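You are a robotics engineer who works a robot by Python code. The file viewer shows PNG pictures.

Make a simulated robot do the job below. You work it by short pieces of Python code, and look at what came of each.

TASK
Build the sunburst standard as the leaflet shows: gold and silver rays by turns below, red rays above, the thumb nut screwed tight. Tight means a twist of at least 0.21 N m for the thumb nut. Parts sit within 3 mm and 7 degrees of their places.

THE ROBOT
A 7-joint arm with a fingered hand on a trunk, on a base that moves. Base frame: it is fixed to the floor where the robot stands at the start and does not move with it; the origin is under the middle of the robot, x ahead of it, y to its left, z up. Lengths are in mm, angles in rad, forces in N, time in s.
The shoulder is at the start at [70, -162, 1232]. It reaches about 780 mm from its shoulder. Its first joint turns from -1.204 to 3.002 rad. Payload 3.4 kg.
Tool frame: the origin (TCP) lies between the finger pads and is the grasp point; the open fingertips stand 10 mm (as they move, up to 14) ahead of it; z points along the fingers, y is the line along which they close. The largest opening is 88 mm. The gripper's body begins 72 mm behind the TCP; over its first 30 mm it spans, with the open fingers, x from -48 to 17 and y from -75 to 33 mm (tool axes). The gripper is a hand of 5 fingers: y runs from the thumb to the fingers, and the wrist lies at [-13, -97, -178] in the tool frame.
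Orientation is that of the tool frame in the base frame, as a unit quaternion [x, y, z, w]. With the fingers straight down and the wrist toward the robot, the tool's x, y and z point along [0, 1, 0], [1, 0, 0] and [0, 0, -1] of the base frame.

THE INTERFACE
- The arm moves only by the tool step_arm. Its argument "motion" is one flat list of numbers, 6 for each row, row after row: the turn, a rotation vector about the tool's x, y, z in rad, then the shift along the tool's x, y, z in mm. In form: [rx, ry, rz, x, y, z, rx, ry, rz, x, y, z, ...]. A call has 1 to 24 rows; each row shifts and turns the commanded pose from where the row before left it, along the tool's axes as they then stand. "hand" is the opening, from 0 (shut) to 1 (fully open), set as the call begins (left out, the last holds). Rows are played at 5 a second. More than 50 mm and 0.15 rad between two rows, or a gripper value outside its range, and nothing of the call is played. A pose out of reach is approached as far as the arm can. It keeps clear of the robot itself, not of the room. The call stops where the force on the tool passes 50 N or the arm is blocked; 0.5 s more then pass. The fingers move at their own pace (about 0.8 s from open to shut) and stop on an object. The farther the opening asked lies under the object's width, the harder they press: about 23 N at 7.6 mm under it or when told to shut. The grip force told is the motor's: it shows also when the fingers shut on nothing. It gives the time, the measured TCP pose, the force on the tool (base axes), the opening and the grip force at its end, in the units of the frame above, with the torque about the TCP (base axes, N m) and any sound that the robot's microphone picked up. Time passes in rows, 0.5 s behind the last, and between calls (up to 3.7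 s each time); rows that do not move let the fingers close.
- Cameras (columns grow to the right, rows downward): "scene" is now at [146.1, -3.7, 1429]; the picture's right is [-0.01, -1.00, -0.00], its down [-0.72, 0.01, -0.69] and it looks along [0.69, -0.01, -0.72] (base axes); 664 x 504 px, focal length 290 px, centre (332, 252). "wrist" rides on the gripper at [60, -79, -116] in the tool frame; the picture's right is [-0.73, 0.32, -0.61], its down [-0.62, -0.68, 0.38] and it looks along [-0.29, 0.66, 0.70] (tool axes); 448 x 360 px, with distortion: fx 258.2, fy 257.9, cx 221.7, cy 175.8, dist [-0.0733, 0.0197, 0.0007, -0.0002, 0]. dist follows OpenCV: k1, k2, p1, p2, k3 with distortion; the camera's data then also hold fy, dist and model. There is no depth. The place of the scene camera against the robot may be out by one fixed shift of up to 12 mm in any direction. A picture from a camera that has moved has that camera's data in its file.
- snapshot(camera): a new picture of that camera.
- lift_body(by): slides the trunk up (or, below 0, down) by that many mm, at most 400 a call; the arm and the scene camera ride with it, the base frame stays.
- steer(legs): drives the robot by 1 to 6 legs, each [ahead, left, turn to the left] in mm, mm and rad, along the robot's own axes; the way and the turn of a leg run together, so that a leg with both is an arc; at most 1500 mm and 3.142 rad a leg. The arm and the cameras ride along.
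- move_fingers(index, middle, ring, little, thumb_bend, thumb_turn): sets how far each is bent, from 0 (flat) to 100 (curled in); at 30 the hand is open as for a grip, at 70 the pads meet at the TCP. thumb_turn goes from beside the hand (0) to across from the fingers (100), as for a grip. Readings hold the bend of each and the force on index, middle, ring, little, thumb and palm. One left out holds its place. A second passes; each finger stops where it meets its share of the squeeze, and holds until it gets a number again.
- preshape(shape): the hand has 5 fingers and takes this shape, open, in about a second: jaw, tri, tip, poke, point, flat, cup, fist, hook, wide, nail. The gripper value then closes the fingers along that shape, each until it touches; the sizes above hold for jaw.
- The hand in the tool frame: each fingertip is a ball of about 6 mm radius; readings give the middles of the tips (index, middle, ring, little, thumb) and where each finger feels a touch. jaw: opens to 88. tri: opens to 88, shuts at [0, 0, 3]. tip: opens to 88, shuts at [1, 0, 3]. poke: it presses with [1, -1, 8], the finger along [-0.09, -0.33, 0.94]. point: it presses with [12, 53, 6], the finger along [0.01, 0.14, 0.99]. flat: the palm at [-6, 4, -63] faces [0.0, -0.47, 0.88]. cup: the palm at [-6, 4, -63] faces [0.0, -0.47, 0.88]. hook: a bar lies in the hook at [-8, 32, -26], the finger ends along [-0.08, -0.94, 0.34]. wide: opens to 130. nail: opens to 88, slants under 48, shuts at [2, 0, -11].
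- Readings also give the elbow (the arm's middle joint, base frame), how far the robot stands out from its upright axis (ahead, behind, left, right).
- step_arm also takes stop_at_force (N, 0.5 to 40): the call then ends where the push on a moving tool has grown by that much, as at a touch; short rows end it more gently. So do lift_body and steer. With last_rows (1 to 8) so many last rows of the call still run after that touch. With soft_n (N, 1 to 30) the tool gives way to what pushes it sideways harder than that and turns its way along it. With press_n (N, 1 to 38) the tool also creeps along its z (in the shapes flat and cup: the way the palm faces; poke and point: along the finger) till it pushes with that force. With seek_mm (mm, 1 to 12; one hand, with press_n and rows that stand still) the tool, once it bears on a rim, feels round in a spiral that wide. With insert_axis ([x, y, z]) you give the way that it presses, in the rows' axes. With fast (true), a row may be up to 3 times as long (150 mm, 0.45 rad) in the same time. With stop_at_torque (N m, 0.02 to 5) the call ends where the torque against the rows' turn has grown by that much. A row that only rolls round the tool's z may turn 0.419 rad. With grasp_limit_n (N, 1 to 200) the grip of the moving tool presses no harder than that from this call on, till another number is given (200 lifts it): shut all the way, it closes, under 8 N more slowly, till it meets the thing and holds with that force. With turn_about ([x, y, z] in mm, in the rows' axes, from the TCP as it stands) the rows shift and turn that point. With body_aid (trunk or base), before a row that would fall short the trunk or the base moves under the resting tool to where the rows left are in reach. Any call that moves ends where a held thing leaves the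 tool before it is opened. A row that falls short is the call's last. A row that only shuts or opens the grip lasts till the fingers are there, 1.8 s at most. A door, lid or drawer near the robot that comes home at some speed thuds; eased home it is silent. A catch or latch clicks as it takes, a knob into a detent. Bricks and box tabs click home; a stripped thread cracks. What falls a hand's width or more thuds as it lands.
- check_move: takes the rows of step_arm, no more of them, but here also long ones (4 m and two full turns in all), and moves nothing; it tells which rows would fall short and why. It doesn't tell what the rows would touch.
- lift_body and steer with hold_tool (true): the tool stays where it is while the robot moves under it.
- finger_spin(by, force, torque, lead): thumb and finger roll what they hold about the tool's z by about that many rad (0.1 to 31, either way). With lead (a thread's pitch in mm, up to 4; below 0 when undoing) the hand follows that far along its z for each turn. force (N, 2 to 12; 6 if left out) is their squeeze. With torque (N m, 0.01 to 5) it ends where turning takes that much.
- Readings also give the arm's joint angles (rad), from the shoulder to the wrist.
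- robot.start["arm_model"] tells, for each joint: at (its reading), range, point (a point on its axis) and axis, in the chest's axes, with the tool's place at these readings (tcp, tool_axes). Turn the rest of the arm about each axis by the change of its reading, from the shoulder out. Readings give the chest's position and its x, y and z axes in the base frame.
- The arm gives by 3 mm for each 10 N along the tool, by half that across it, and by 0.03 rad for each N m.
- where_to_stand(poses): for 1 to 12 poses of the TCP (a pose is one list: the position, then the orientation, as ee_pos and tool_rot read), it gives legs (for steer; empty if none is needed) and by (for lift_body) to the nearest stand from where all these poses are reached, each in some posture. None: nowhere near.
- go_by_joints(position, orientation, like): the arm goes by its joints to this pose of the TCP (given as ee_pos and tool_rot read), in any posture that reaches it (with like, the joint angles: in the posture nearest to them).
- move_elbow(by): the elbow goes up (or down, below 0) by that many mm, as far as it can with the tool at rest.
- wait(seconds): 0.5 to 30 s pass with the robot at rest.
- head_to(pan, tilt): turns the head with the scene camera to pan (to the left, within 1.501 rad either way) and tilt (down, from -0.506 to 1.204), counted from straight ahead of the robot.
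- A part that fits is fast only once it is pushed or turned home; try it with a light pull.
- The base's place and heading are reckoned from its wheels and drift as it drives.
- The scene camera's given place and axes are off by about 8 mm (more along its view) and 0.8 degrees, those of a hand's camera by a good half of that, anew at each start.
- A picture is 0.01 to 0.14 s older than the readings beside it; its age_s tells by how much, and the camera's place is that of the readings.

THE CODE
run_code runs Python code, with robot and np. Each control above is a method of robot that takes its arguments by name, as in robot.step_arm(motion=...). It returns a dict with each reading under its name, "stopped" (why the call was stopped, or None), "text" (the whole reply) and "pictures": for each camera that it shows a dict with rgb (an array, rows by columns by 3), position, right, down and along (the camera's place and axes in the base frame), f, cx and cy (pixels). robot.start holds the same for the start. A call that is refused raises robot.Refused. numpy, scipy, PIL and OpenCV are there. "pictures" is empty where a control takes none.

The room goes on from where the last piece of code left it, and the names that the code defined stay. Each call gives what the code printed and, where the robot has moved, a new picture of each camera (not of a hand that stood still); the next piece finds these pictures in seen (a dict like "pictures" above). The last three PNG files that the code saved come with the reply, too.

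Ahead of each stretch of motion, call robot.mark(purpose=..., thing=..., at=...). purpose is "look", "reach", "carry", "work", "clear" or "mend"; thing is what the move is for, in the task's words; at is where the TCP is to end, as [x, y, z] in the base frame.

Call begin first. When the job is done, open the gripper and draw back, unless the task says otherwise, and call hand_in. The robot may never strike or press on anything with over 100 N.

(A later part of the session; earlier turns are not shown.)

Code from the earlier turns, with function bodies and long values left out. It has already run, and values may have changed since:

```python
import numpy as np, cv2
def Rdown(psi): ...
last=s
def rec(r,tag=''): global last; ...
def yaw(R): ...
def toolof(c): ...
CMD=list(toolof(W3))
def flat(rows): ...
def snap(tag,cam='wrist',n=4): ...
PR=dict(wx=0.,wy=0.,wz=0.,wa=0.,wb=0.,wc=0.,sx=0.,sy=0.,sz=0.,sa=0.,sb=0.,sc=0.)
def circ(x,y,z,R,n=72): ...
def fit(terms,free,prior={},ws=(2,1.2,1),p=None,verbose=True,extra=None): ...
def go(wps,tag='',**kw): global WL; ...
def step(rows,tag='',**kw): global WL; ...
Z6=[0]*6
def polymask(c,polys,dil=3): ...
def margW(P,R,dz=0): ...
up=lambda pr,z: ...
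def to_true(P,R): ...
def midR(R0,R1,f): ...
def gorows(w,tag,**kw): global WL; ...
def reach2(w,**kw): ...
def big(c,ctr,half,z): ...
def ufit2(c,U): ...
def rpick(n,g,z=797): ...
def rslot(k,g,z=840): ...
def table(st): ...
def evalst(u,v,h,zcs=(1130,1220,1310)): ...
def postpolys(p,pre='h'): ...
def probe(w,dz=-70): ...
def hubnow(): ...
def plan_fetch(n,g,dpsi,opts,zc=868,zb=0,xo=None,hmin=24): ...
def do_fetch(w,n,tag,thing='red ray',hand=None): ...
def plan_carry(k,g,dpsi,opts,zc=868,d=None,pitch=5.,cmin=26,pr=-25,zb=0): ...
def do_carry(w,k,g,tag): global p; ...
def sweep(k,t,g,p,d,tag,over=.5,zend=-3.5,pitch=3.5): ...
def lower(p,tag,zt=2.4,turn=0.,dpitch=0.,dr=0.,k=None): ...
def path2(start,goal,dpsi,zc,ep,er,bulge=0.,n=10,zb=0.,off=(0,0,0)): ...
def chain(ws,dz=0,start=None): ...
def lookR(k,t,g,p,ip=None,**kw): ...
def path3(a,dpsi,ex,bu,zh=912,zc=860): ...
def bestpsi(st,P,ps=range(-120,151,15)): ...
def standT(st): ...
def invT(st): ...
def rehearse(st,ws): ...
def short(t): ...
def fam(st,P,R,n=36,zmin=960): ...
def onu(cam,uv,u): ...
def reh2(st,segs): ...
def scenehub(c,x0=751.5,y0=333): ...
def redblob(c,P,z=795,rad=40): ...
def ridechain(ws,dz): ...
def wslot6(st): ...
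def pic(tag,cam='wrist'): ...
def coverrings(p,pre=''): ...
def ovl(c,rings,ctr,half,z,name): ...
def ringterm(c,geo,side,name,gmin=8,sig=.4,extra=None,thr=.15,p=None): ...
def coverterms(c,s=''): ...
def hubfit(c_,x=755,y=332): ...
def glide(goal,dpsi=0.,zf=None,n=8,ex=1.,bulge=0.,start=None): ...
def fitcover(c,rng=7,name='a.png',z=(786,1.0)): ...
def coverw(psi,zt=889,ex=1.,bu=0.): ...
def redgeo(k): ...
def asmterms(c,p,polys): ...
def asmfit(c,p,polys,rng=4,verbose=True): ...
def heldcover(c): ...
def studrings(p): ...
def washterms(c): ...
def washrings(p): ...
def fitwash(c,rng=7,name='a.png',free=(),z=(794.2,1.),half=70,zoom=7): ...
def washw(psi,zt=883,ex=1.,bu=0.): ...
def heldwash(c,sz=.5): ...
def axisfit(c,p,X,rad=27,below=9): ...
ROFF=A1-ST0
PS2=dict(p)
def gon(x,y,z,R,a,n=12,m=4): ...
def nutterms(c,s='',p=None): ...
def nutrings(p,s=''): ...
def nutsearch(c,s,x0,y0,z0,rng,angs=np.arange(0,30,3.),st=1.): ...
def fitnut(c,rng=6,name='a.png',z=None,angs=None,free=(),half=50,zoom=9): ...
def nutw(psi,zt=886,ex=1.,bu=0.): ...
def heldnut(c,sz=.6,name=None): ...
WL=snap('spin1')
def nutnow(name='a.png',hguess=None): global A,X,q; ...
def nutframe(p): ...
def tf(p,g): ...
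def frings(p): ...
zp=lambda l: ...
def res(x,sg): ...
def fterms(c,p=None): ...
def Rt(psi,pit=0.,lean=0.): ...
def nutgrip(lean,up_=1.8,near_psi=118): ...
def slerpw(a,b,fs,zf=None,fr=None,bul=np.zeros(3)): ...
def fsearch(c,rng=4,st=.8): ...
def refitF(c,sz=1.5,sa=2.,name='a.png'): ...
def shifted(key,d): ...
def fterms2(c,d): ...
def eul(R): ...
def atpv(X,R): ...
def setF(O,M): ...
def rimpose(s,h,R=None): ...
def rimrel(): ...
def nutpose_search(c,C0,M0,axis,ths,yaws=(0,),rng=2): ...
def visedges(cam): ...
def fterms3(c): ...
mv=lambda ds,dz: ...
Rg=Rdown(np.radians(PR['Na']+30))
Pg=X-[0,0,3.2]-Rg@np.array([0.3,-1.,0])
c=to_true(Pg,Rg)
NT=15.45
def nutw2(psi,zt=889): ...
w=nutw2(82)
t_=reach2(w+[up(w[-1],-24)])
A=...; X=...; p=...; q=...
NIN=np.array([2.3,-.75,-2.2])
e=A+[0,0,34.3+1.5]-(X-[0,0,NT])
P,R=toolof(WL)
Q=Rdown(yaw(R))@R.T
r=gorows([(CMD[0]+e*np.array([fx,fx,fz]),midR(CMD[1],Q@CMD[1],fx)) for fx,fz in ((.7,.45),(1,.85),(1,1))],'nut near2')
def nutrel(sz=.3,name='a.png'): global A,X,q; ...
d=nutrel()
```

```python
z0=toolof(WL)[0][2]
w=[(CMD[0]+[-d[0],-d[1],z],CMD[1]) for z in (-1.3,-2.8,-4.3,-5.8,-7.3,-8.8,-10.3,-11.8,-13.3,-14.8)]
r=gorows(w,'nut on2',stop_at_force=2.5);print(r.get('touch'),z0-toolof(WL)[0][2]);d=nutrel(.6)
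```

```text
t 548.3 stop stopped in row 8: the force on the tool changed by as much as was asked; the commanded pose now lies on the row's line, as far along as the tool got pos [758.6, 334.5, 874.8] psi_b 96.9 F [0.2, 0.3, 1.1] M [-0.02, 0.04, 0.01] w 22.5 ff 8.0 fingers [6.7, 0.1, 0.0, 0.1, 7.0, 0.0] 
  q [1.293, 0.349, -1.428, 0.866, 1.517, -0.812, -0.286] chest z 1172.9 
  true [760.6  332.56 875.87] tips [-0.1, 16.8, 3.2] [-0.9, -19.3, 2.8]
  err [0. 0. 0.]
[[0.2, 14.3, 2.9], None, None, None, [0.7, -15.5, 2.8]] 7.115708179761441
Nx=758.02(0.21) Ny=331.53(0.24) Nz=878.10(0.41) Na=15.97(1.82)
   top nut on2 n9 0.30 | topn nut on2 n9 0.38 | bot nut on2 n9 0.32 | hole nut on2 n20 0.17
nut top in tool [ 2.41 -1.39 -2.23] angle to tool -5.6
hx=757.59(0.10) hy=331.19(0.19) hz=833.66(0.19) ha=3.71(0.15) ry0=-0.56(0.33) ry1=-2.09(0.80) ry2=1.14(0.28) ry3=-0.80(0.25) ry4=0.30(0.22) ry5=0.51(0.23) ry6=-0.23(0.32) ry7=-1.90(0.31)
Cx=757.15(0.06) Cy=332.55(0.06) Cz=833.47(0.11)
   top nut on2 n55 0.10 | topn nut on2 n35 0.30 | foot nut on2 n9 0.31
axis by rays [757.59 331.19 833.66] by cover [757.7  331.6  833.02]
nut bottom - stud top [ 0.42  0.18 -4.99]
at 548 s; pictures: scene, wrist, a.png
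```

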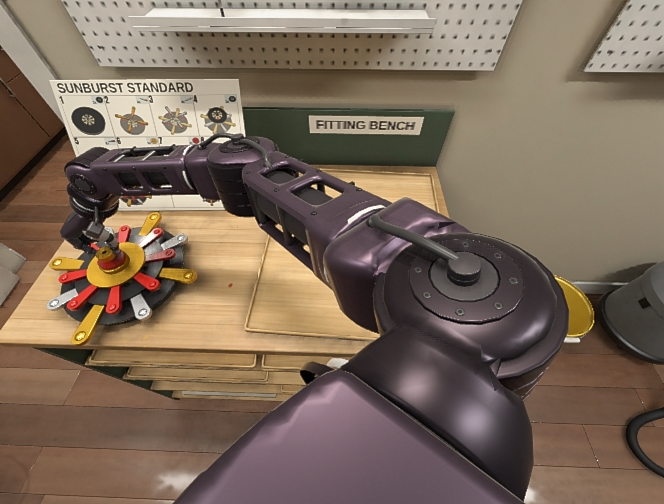

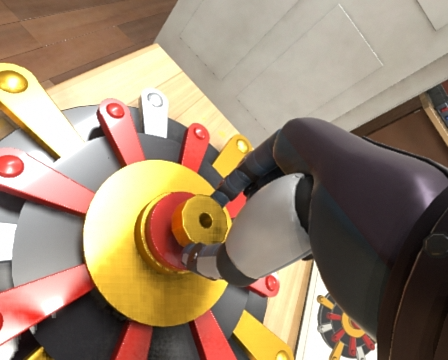

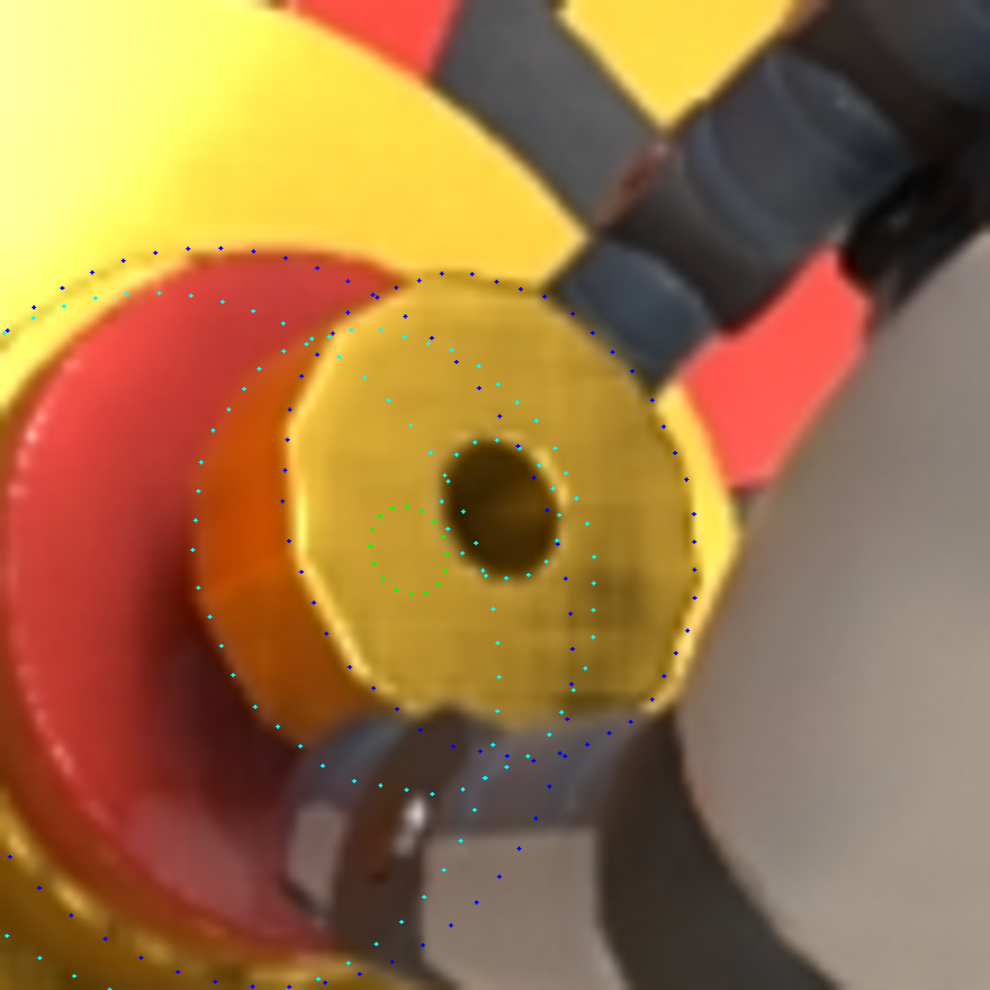

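```python
robot.mark(purpose='work',thing='thumb nut',at=[757.5,332.,870.])
P,R=toolof(WL);ax=R.T@(np.array([A[0],A[1],P[2]])-P);print(ax);NIN=R.T@(X-P)
rows=[Z6]+[[0,0,.2,0,0,0]]*6+[Z6]
print(robot.check_move(motion=flat(rows+[[0,0,0,0,0,7]]))['text'].split('\n')[0])
r=step(rows,'nut start2',press_n=2.5,turn_about=[float(ax[0]),float(ax[1]),0.],stop_at_torque=.15);CMD[:]=toolof(WL);print(r.get('sound'),[k_ for k_ in r if k_ not in ('text','pictures')])
d=nutrel(.6)
```

```text
[ 2.79 -1.63  0.01]
every row is in reach
t 550.3 stop None pos [757.0, 329.3, 875.3] psi_b 27.9 F [0.1, -1.1, 1.0] M [0.01, 0.03, 0.03] w 24.1 ff 8.0 fingers [6.6, 0.0, 0.0, 0.0, 8.0, 0.0] 
  q [1.318, 0.215, -1.539, 1.011, 0.723, -1.283, 1.435] chest z 1172.9 
  true [756.97 330.39 873.17] tips [-0.2, 15.0, 3.2] [0.2, -20.2, 2.1]
None ['stopped', 'time', 'ee_pos', 'tool_rot', 'contact_force', 'moment', 'width', 'finger_force', 'shape', 'bend', 'finger forces', 'fingertips', 'touch', 'joint angles', 'elbow', "joints allow a turn about the tool's z of", 'trunk travel left (down, up)', 'robot x, y, heading', 'stands out', 'chest position', 'chest axes', 'head pan, tilt']
Nx=754.60(0.29) Ny=332.88(0.12) Nz=875.62(0.41) Na=-8.07(1.69)
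   top nut start2 n9 0.34 | topn nut start2 n9 0.42 | bot nut start2 n10 0.38 | hole nut start2 n16 0.37
nut top in tool [ 2.95 -1.76 -2.46] angle to tool 9.2
hx=754.74(0.14) hy=333.12(0.06) hz=830.59(0.10) ha=4.19(0.15) ry0=-2.39(0.27) ry1=-2.62(0.24) ry2=0.53(0.23) ry3=-0.88(0.24) ry4=0.41(0.28) ry5=3.06(0.54) ry6=-0.71(0.28) ry7=-2.06(0.80)
Cx=753.81(0.06) Cy=334.22(0.05) Cz=831.46(0.11)
   top nut start2 n55 0.10 | topn nut start2 n35 0.20 | foot nut start2 n9 0.36
axis by rays [754.74 333.12 830.59] by cover [754.37 333.27 831.01]
nut bottom - stud top [ 0.09 -0.27 -4.93]
at 550 s; pictures: scene, wrist, a.png
```

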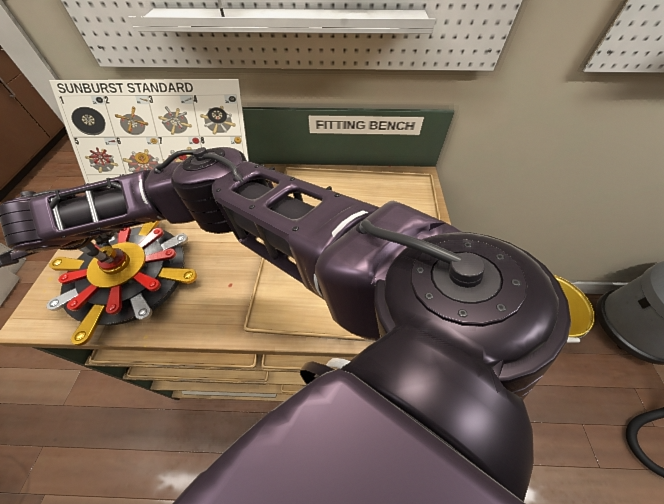

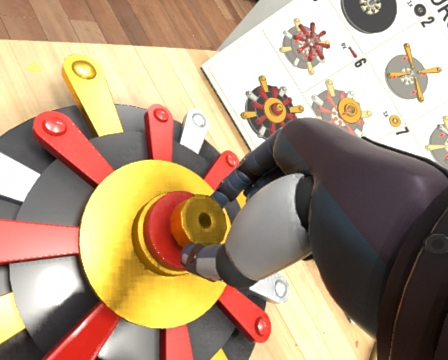

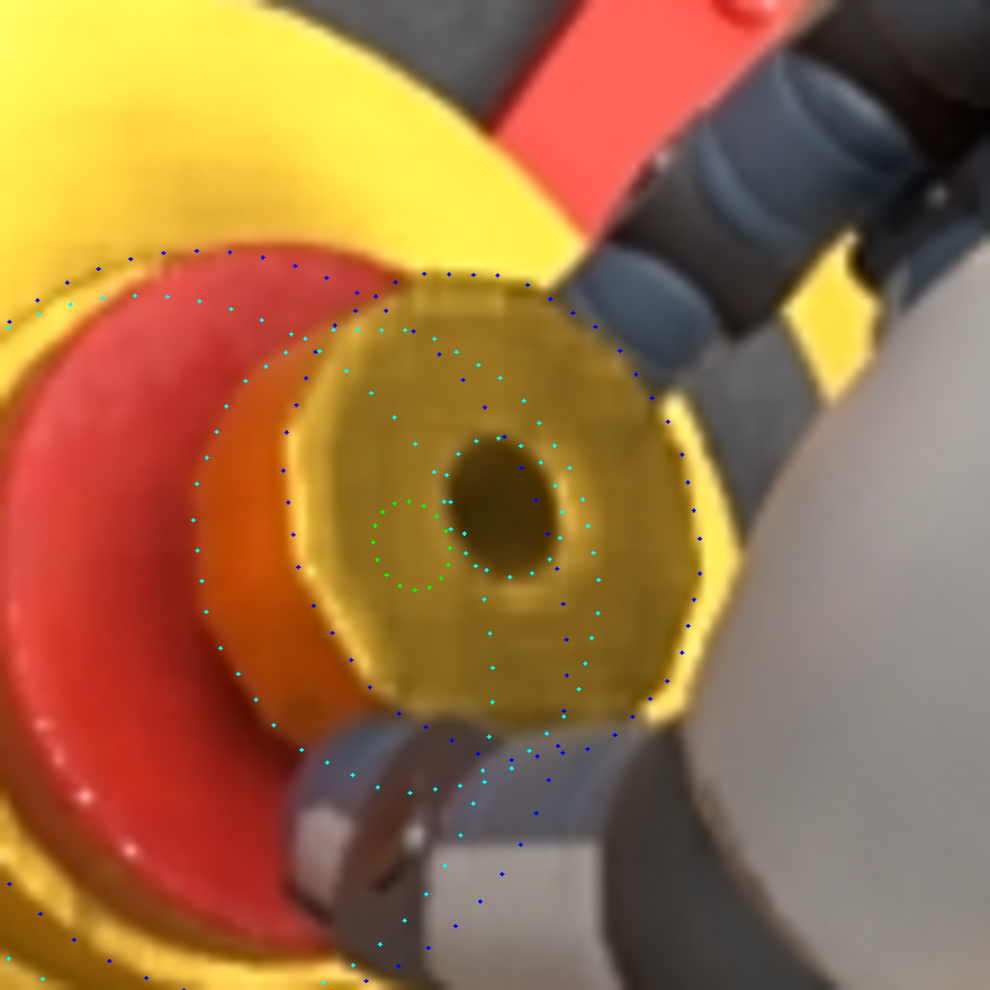

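```python
H0=(X-A)[2];P,R=toolof(WL);y0=np.degrees(yaw(R));w=[(CMD[0],CMD[1])]
off0=R.T@(np.array([A[0],A[1],P[2]])-P);off1=np.array([.3,-.6,0])
for f in np.linspace(0,1,7)[1:]:
    Rg=Rdown(np.radians(y0+(55-y0)*f));w.append(to_true(np.array([A[0],A[1],X[2]-3.0])-Rg@(off0+(off1-off0)*min(1,2*f)),Rg))
r=gorows(w,'nut regrip',hand=44/88);print(r.get('touch'))
H1=nutnow(hguess=H0)
```

```text
t 553.0 stop None pos [755.0, 333.1, 871.8] psi_b 70.4 F [-0.3, 0.4, -0.4] M [0.0, 0.03, 0.0] w 44.6 ff 0.0 fingers [0.1, 0.0, 0.0, 0.0, 0.0, 0.1] 
  q [1.314, 0.38, -1.534, 1.1, 1.014, -0.857, 0.63] chest z 1172.9 
  true [755.9  331.16 873.38] tips [-0.7, 27.5, 4.4] [0.5, -29.0, 2.0]
  err [ 0.8  -2.31  0.76]
None
hx=755.88(0.11) hy=331.40(0.11) hz=832.58(0.10) ha=4.12(0.15) ry0=0.00(0.80) ry1=-2.39(0.26) ry2=0.46(0.24) ry3=-1.14(0.23) ry4=0.11(0.24) ry5=0.10(0.28) ry6=-0.45(0.32) ry7=-2.51(0.27)
Cx=755.32(0.06) Cy=332.22(0.05) Cz=833.23(0.12)
   top nut regrip n51 0.19 | topn nut regrip n36 0.16 | foot nut regrip n12 0.26
axis by rays [755.88 331.4  832.58] by cover [755.88 331.27 832.78]
Nx=756.00(0.16) Ny=330.98(0.08) Nz=877.86(0.24) Na=16.47(1.53)
   top nut regrip n9 0.15 | topn nut regrip n15 0.44 | bot nut regrip n15 0.20 | hole nut regrip n20 0.20
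nut top - axis [ 0.16 -0.31 45.18] gap to washer 10.44 nut top in tool [-0.2  -0.11 -4.48]
at 553 s; pictures: scene, wrist, a.png
```

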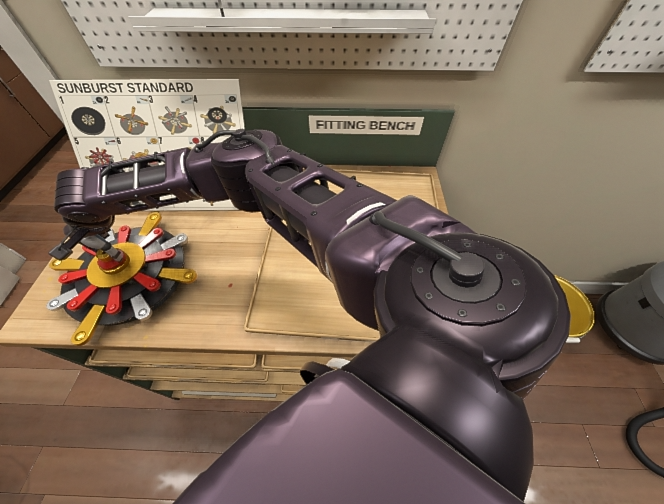

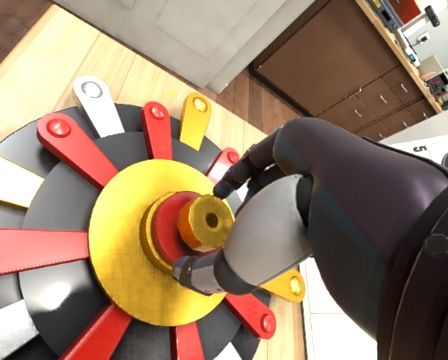

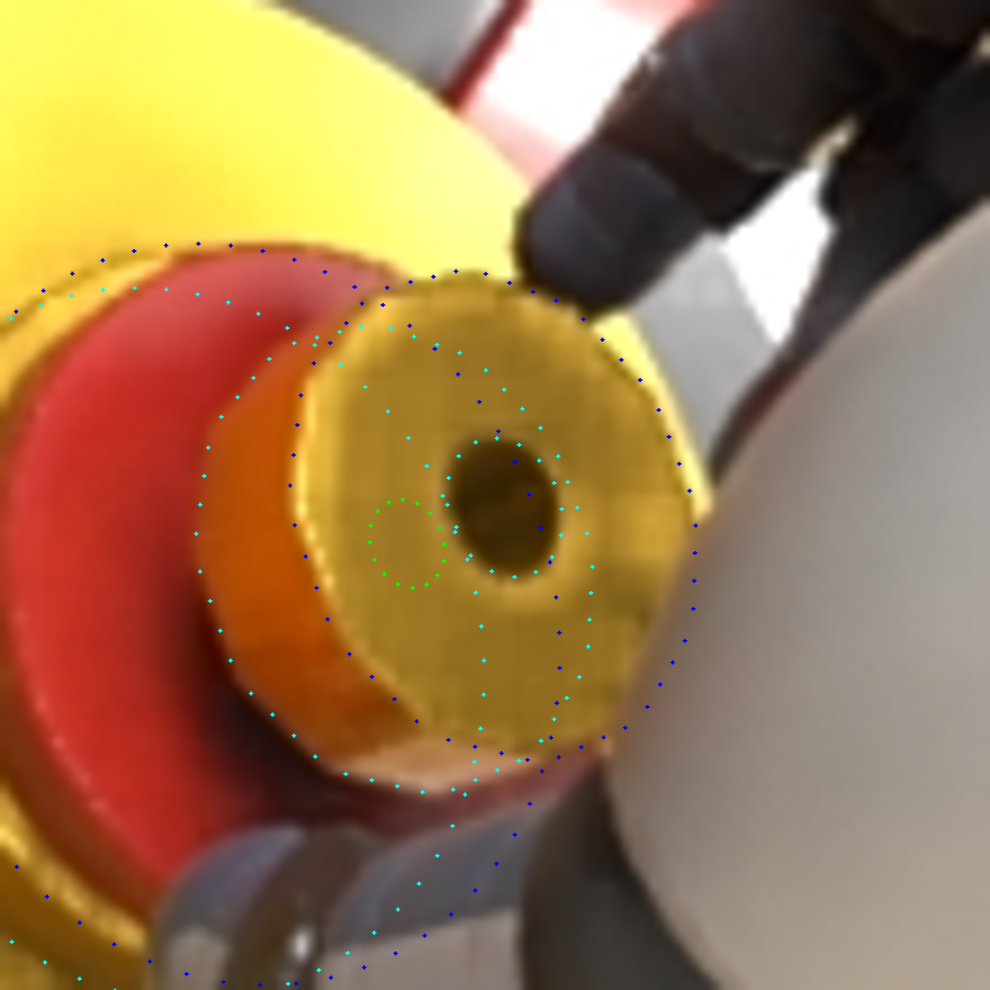

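```python
r=rec(robot.finger_spin(by=6.28,force=5,lead=1.0,torque=.26),'spin2');print('\n'.join(l for l in r['text'].split('\n') if l.split(':')[0] in ('time','ee_pos','tool_rot','width','moment','contact_force','fingers rolled','strokes','stopped','sound','sounds')));WL=snap('spin2');CMD[:]=toolof(WL)
H2=nutnow(hguess=H1-1);print(H1-H2)
```

```text
time: 578.0
ee_pos: [755.8, 333.2, 871.4]
tool_rot: [0.298, 0.954, -0.002, -0.001]
contact_force: [-0.3, -0.4, 0.0]
moment: [0.02, -0.01, -0.02]
width: 29.4
fingers rolled: 6.283
strokes: 11
hx=755.29(0.11) hy=331.51(0.11) hz=831.61(0.10) ha=4.14(0.14) ry0=0.00(0.80) ry1=-2.60(0.26) ry2=0.36(0.24) ry3=-1.15(0.23) ry4=0.17(0.23) ry5=0.06(0.28) ry6=-0.71(0.33) ry7=-2.75(0.27)
Cx=754.77(0.06) Cy=332.20(0.05) Cz=832.08(0.12)
   top spin2 n49 0.24 | topn spin2 n36 0.24 | foot spin2 n11 0.28
axis by rays [755.29 331.51 831.61] by cover [755.32 331.25 831.64]
Nx=755.48(0.16) Ny=330.98(0.09) Nz=875.39(0.24) Na=13.69(1.70)
   top spin2 n6 0.13 | topn spin2 n15 0.62 | bot spin2 n13 0.38 | hole spin2 n20 0.19
nut top - axis [ 0.21 -0.36 43.77] gap to washer 9.04 nut top in tool [-0.76 -0.44 -4.37]
1.4045049509636556
at 578 s; pictures: scene, wrist, a.png
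```

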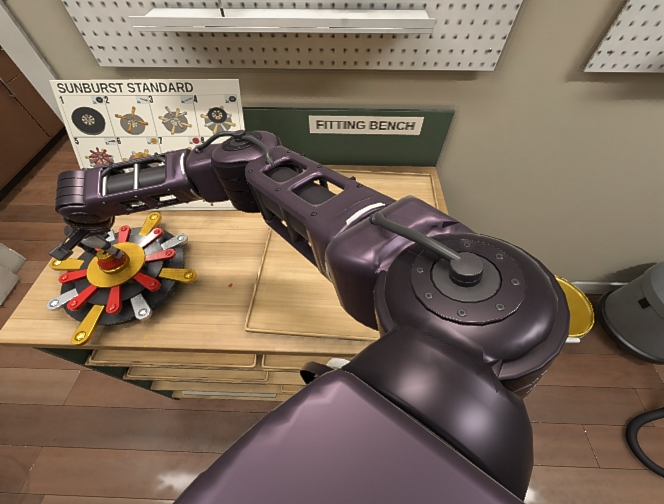

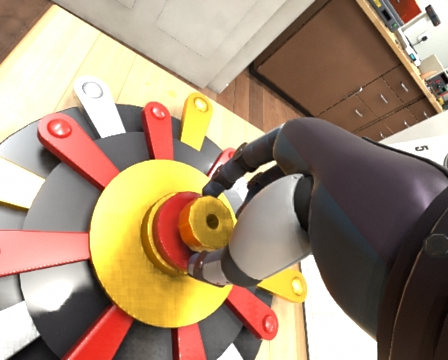

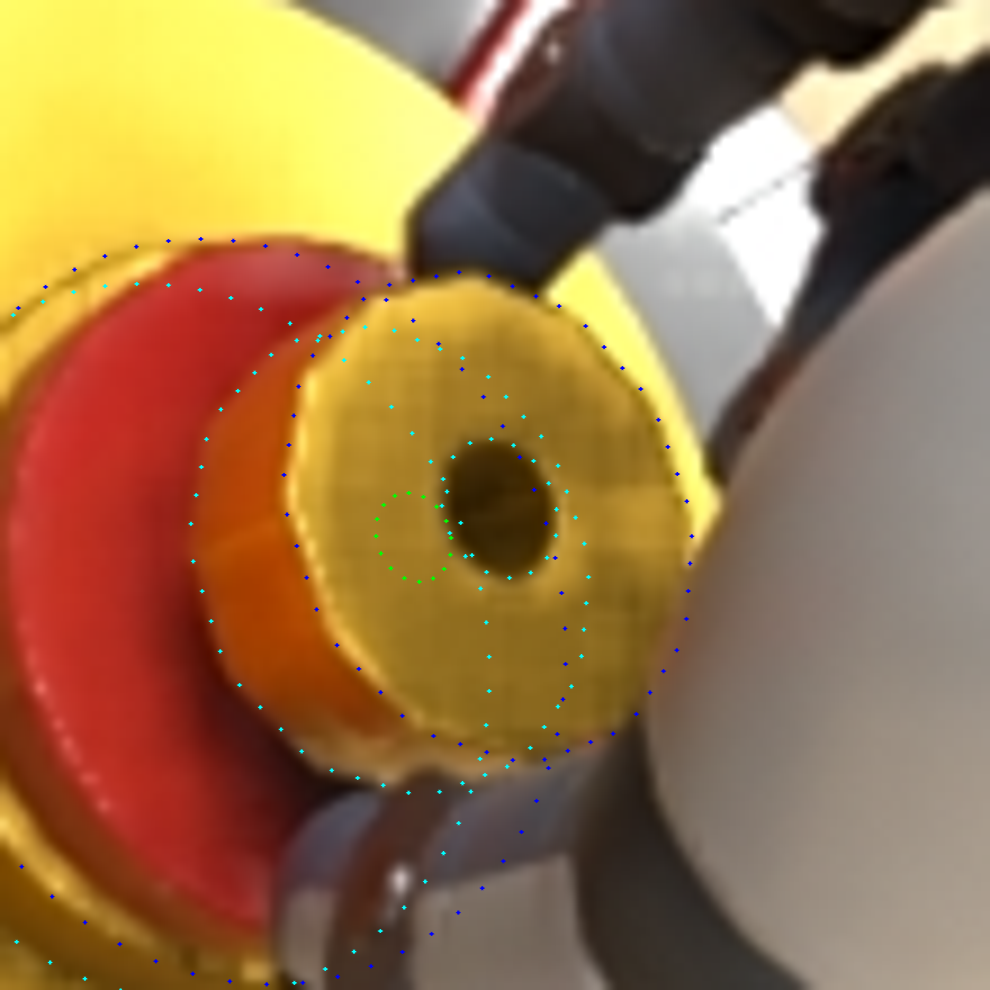

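```python
def spin(tag,hg,**kw):
    global WL
    r=rec(robot.finger_spin(**kw),tag);print('\n'.join(l for l in r['text'].split('\n') if l.split(':')[0] not in ('shape','bend','elbow','chest position','chest axes','head pan, tilt','stands out','robot x, y, heading','trunk travel left (down, up)','joint angles')));WL=snap(tag);CMD[:]=toolof(WL)
    return r,nutnow(hguess=hg)
r,H3=spin('spin3',H2-3,by=16.5,force=5,lead=1.1,torque=.26);print(H2-H3)
```

```text
time: 650.3
ee_pos: [751.1, 336.7, 869.1]
tool_rot: [0.118, 0.993, 0.001, -0.002]
contact_force: [-0.2, 0.2, -0.2]
moment: [0.02, 0.03, 0.04]
width: 48.3
finger_force: 0.0
finger forces: [0.0, 0.0, 0.0, 0.0, 0.1, 0.0]
fingertips: [[0.5, 30.9, 4.4], [-6.9, -4.0, -40.6], [-21.0, -6.0, -47.1], [-30.4, -7.6, -51.8], [-0.8, -30.6, 2.3]]
fingers rolled: 15.76
strokes: 23
stopped: the twist at the wrist rose to the torque asked for
hx=756.19(0.13) hy=331.30(0.21) hz=831.70(0.20) ha=3.68(0.15) ry0=0.47(0.34) ry1=-2.09(0.80) ry2=1.27(0.27) ry3=-0.81(0.24) ry4=0.02(0.24) ry5=0.02(0.25) ry6=-0.79(0.36) ry7=-1.93(0.32)
Cx=755.60(0.06) Cy=332.63(0.05) Cz=831.20(0.11)
   top spin3 n51 0.12 | topn spin3 n36 0.20 | foot spin3 n11 0.37
axis by rays [756.19 331.3  831.7 ] by cover [756.16 331.68 830.75]
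Nx=756.23(0.13) Ny=331.47(0.13) Nz=871.74(0.24) Na=2.04(1.61)
   top spin3 n11 0.22 | topn spin3 n12 0.31 | bot spin3 n12 0.22 | hole spin3 n20 0.29
nut top - axis [ 0.1   0.02 40.52] gap to washer 5.79 nut top in tool [-4.58 -1.96 -3.11]
3.2507990418599775
at 650 s; pictures: scene, wrist, a.png
```

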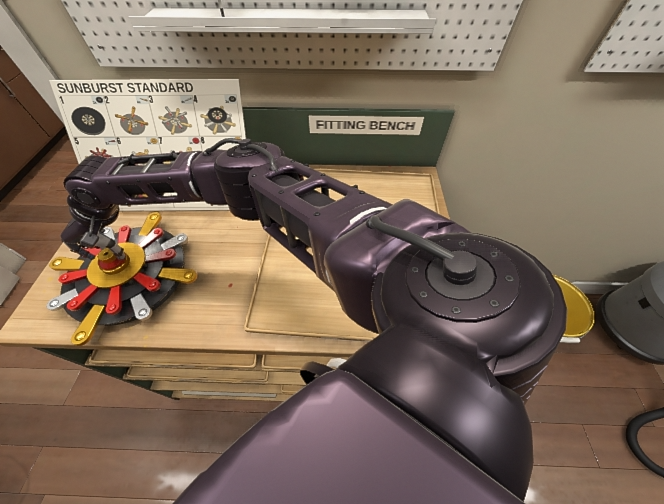

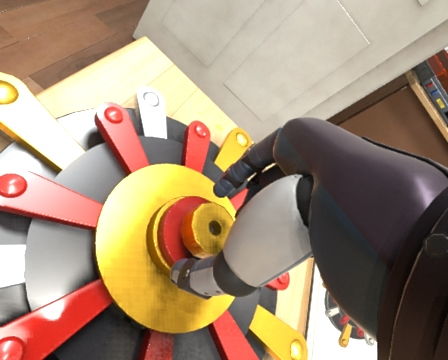

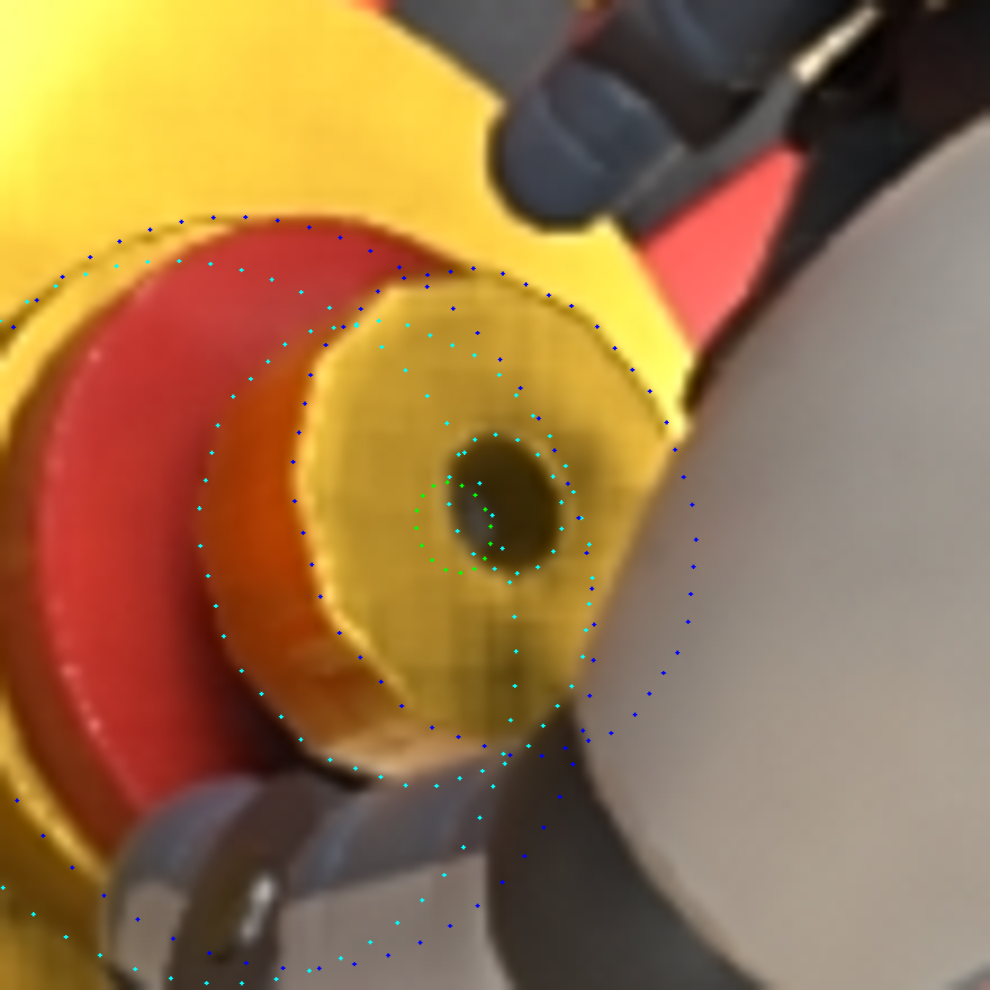

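```python
def stack(c,A,Hn,name='a.png'):
    q=dict(PR);q.update(Wx=A[0],Wy=A[1],Wz=A[2]+23.7,Nx=A[0],Ny=A[1],Nz=A[2]+Hn)
    npoly=[np.vstack([circ(A[0],A[1],q['Nz'],17.5,24)[0],circ(A[0],A[1],q['Nz']-11.5,17.5,24)[0]])];m=polymask(c,npoly);H,W=m.shape
    free=lambda e:~m[np.clip(e[:,1].round().astype(int),0,H-1),np.clip(e[:,0].round().astype(int),0,W-1)]
    G=lambda dz:(lambda p:circ(p['Wx'],p['Wy'],p['Wz']-dz*p['Wth'],p['WR'],90))
    T=ringterm(c,G(0),-1,'wtop',thr=0,extra=free,p=q)+ringterm(c,G(0),1,'wtopn',thr=.3,extra=free,p=q,gmin=5)+ringterm(c,G(1),1,'wbot',thr=.2,extra=free,p=q)
    fit(T,['Wx','Wy','Wz'],{'Wx':(A[0],.35),'Wy':(A[1],.35)},p=q,ws=(2,1.5,1.2));print('washer top - axis',np.array([q['Wx'],q['Wy'],q['Wz']])-A)
    ovl(c,washrings(q)[:2]+nutrings(PR)+[(circ(A[0],A[1],A[2]+34.3,3.,16)[0],(0,255,0))],[A[0],A[1],A[2]+32],55,9,name);return q['Wz']-A[2]
for c_,A_,H_ in ((WL,A,H3),):print(H_-stack(c_,A_,H_))
s_=snap('chk','scene',8);big(s_,A+[0,0,30],24,20).save('b.png')
```

```text
Wx=756.35(0.17) Wy=331.40(0.25) Wz=856.38(0.52)
   wtop spin3 n9 0.20 | wtopn spin3 n14 0.19 | wbot spin3 n18 0.13
washer top - axis [ 0.21 -0.05 25.16]
15.364801357256965
at 650 s; pictures: a.png, b.png
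```

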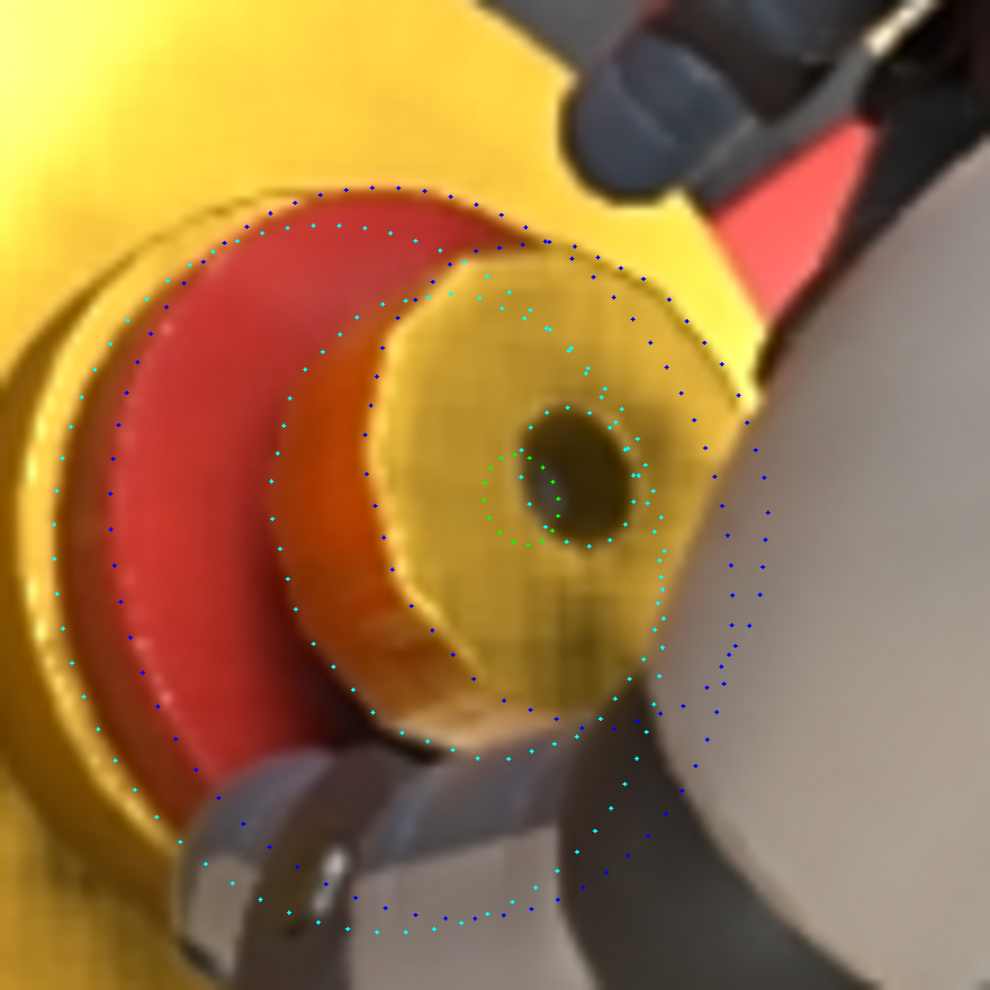

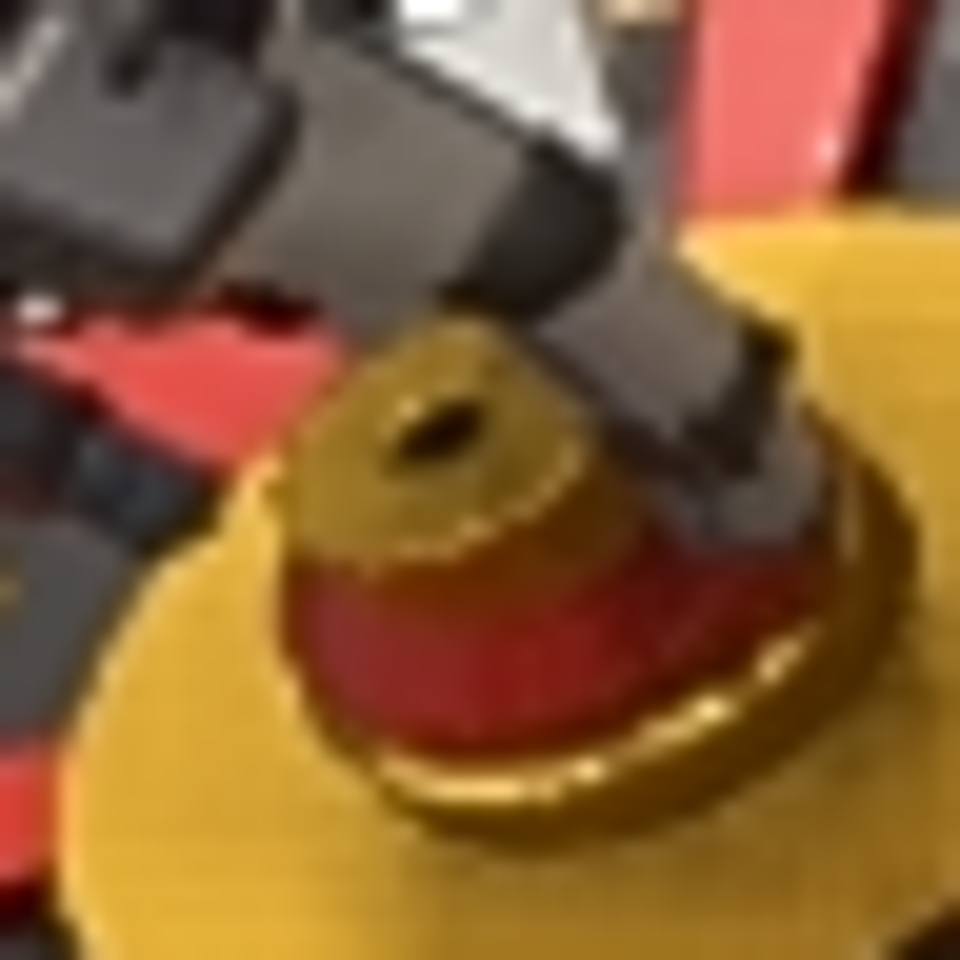

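```python
P,R=toolof(WL);y0=np.degrees(yaw(R));y1=PR['Na']+60;print(y0,y1)
off0=R.T@(np.array([X[0],X[1],P[2]])-P);off1=np.array([.6,-1.,0]);w=[]
for f in (.5,1.):
    Rg=Rdown(np.radians(y0+(y1-y0)*f));w.append(to_true(np.array([X[0],X[1],X[2]-2.6])-Rg@(off0+(off1-off0)*f),Rg))
robot.mark(purpose='work',thing='thumb nut',at=[float(X[0]),float(X[1]),float(X[2]-2.6)])
r=gorows(w,'nut centre',hand=42/88);print(r.get('touch'))
H4=nutnow(hguess=H3);print('angle to tool',(PR['Na']-np.degrees(yaw(toolof(WL)[1]))+15)%30-15)
```

```text
76.40941642185877 62.0377723885717
t 651.2 stop None pos [757.6, 333.2, 869.0] psi_b 77.1 F [-0.6, 0.0, 0.1] M [-0.02, 0.03, 0.0] w 40.7 ff 0.0 fingers [0.1, 0.0, 0.0, 0.0, 0.0, 0.1] 
  q [1.271, 0.379, -1.443, 1.049, 1.084, -0.834, 0.398] chest z 1172.9 
  true [757.84 332.18 870.  ] tips [0.0, 26.1, 3.0] [-0.1, -26.8, 1.6]
  err [0.62 0.11 0.85]
None
hx=756.04(0.11) hy=331.43(0.11) hz=831.91(0.10) ha=3.93(0.14) ry0=0.00(0.80) ry1=-2.40(0.24) ry2=0.68(0.23) ry3=-1.10(0.23) ry4=-0.11(0.23) ry5=0.04(0.26) ry6=-0.65(0.33) ry7=-2.36(0.26)
Cx=755.26(0.06) Cy=332.18(0.05) Cz=832.38(0.12)
   top nut centre n52 0.19 | topn nut centre n36 0.17 | foot nut centre n10 0.57
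axis by rays [756.04 331.43 831.91] by cover [755.82 331.23 831.93]
Nx=756.14(0.15) Ny=331.11(0.10) Nz=872.27(0.25) Na=-0.27(1.51)
   top nut centre n12 0.66 | topn nut centre n16 0.23 | bot nut centre n10 0.35 | hole nut centre n20 0.26
nut top - axis [ 0.25 -0.18 40.35] gap to washer 5.62 nut top in tool [ 0.99 -1.75 -2.27]
angle to tool -2.0529894915180336
at 651 s; pictures: scene, wrist, a.png
```

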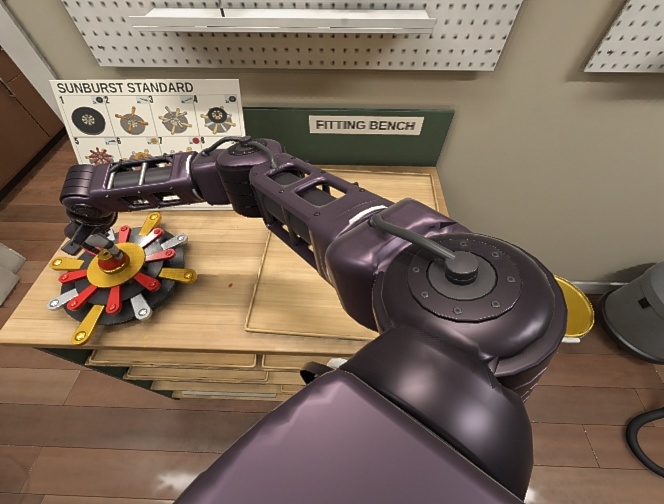

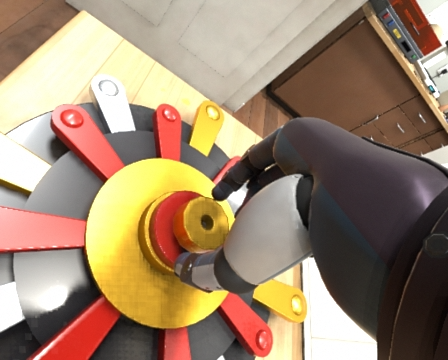

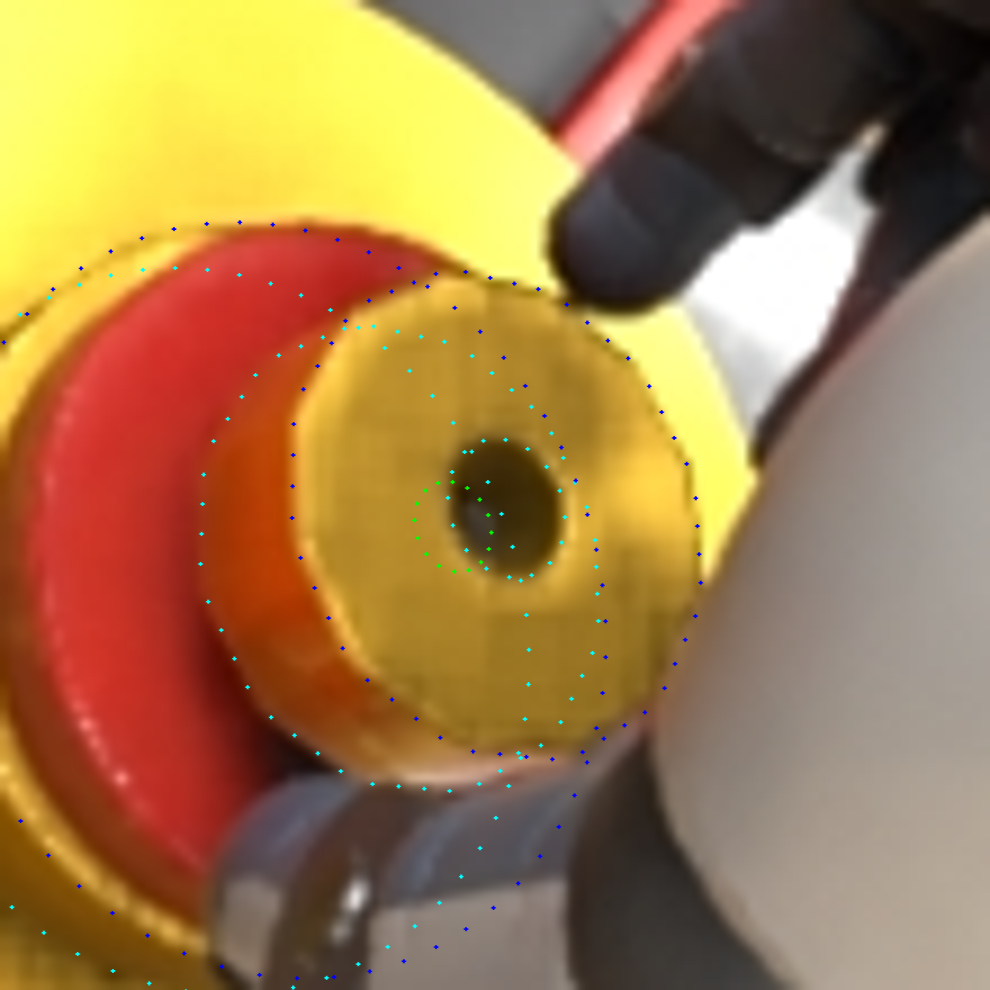

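```python
print(H4-stack(WL,A,H4,'b.png'));WB=WL;NaB=PR['Na']
r=step([Z6]*3,'nut grip',hand=0.,grasp_limit_n=20);print(r.get('touch'),r['moment'],r.get('mean force'))
P,R=toolof(WL);ax=R.T@(np.array([X[0],X[1],P[2]])-P);y0=yaw(R)
r=step([[0,0,.035,0,0,0]]*20,'nut twist',turn_about=[float(ax[0]),float(ax[1]),0.],stop_at_torque=.27);print(r['text'][:600]);CMD[:]=toolof(WL)
print('hand turned',np.degrees(y0-yaw(CMD[1])))
H5=nutnow(hguess=H4);print('nut angle',NaB,PR['Na'])
```

```text
Wx=756.27(0.21) Wy=331.19(0.21) Wz=856.49(0.56)
   wtop nut centre n9 0.34 | wtopn nut centre n16 0.46 | wbot nut centre n20 0.24
washer top - axis [ 0.38 -0.1  24.57]
15.777010168096012
t 653.0 stop None pos [758.0, 333.0, 868.9] psi_b 77.1 F [0.6, -0.1, -0.9] M [-0.03, 0.02, -0.04] w 20.5 ff 20.0 fingers [19.6, 0.1, 0.0, 0.1, 19.2, 0.0] 
  q [1.271, 0.379, -1.445, 1.049, 1.082, -0.836, 0.4] chest z 1172.9 
  true [758.18 331.97 869.83] tips [1.3, 16.8, 3.1] [0.4, -20.0, 2.2]
[[0.7, 13.2, 3.2], None, None, None, [0.6, -16.2, 3.0]] [-0.03, 0.02, -0.04] [0.37, -0.03, 0.13]
t 656.1 stop stopped in row 11: the torque grew by the amount asked; the commanded pose is now the measured one pos [757.1, 332.7, 868.7] psi_b 58.3 F [1.2, 2.5, 0.6] M [0.05, -0.01, 0.28] w 20.1 ff 19.4 fingers [22.8, 0.0, 0.0, 0.1, 20.2, 0.0] 
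  q [1.286, 0.354, -1.491, 1.121, 0.84, -0.979, 0.909] chest z 1171.9 
  true [756.35 332.02 870.83] tips [1.3, 16.8, 3.1] [-2.5, -19.0, 1.9]
time: 656.1
ee_pos: [757.1, 332.7, 868.7]
tool_rot: [0.398, 0.918, 0.001, -0.002]
contact_force: [1.2, 2.5, 0.6]
moment: [0.05, -0.01, 0.28]
width: 20.1
finger_force: 19.4
shape: tip
bend: [60.0, 100.0, 100.0, 100.0, 60.0, 100.0]
finger forces: [22.8, 0.0, 0.0, 0.1, 20.2, 0.0]
fingertips: [[1.3, 16.8, 3.1], [-6.9, -1.3, -49.5], [-21.1, -3.7, -55.6], [-31.3, -5.6, -59.0], [-2.5, -19.0, 1.9]]
touch: [[1.1, 14.3, 3.0], -, -, -, [-1.7, -16.3, 1.3]]
joint angles: [1.286, 0.354, -1.491, 1.121, 0.84, -0.979, 0.909]
elbow: [637.9, 4.1, 1089.5]
joints allow a turn about the tool's z of: [1.047, -1.047]
hand turned 18.574409072059638
hx=754.85(0.10) hy=331.48(0.10) hz=833.20(0.10) ha=3.87(0.14) ry0=0.00(0.80) ry1=-2.30(0.26) ry2=0.81(0.22) ry3=-0.70(0.21) ry4=0.47(0.23) ry5=-0.43(0.30) ry6=-0.42(0.31) ry7=-2.10(0.27)
Cx=754.01(0.06) Cy=332.41(0.04) Cz=833.70(0.11)
   top nut twist n53 0.21 | topn nut twist n35 0.20 | foot nut twist n11 0.32
axis by rays [754.85 331.48 833.2 ] by cover [754.57 331.46 833.26]
Nx=754.79(0.18) Ny=331.18(0.08) Nz=873.50(0.27) Na=0.18(1.86)
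   top nut twist n6 0.49 | topn nut twist n9 0.15 | bot nut twist n7 0.13 | hole nut twist n20 0.19
nut top - axis [ 0.12 -0.25 40.27] gap to washer 5.54 nut top in tool [ 0.47 -1.71 -2.68]
nut angle -0.2744137920488168 0.18226110321443834
at 656 s; pictures: scene, wrist, b.png, a.png
```

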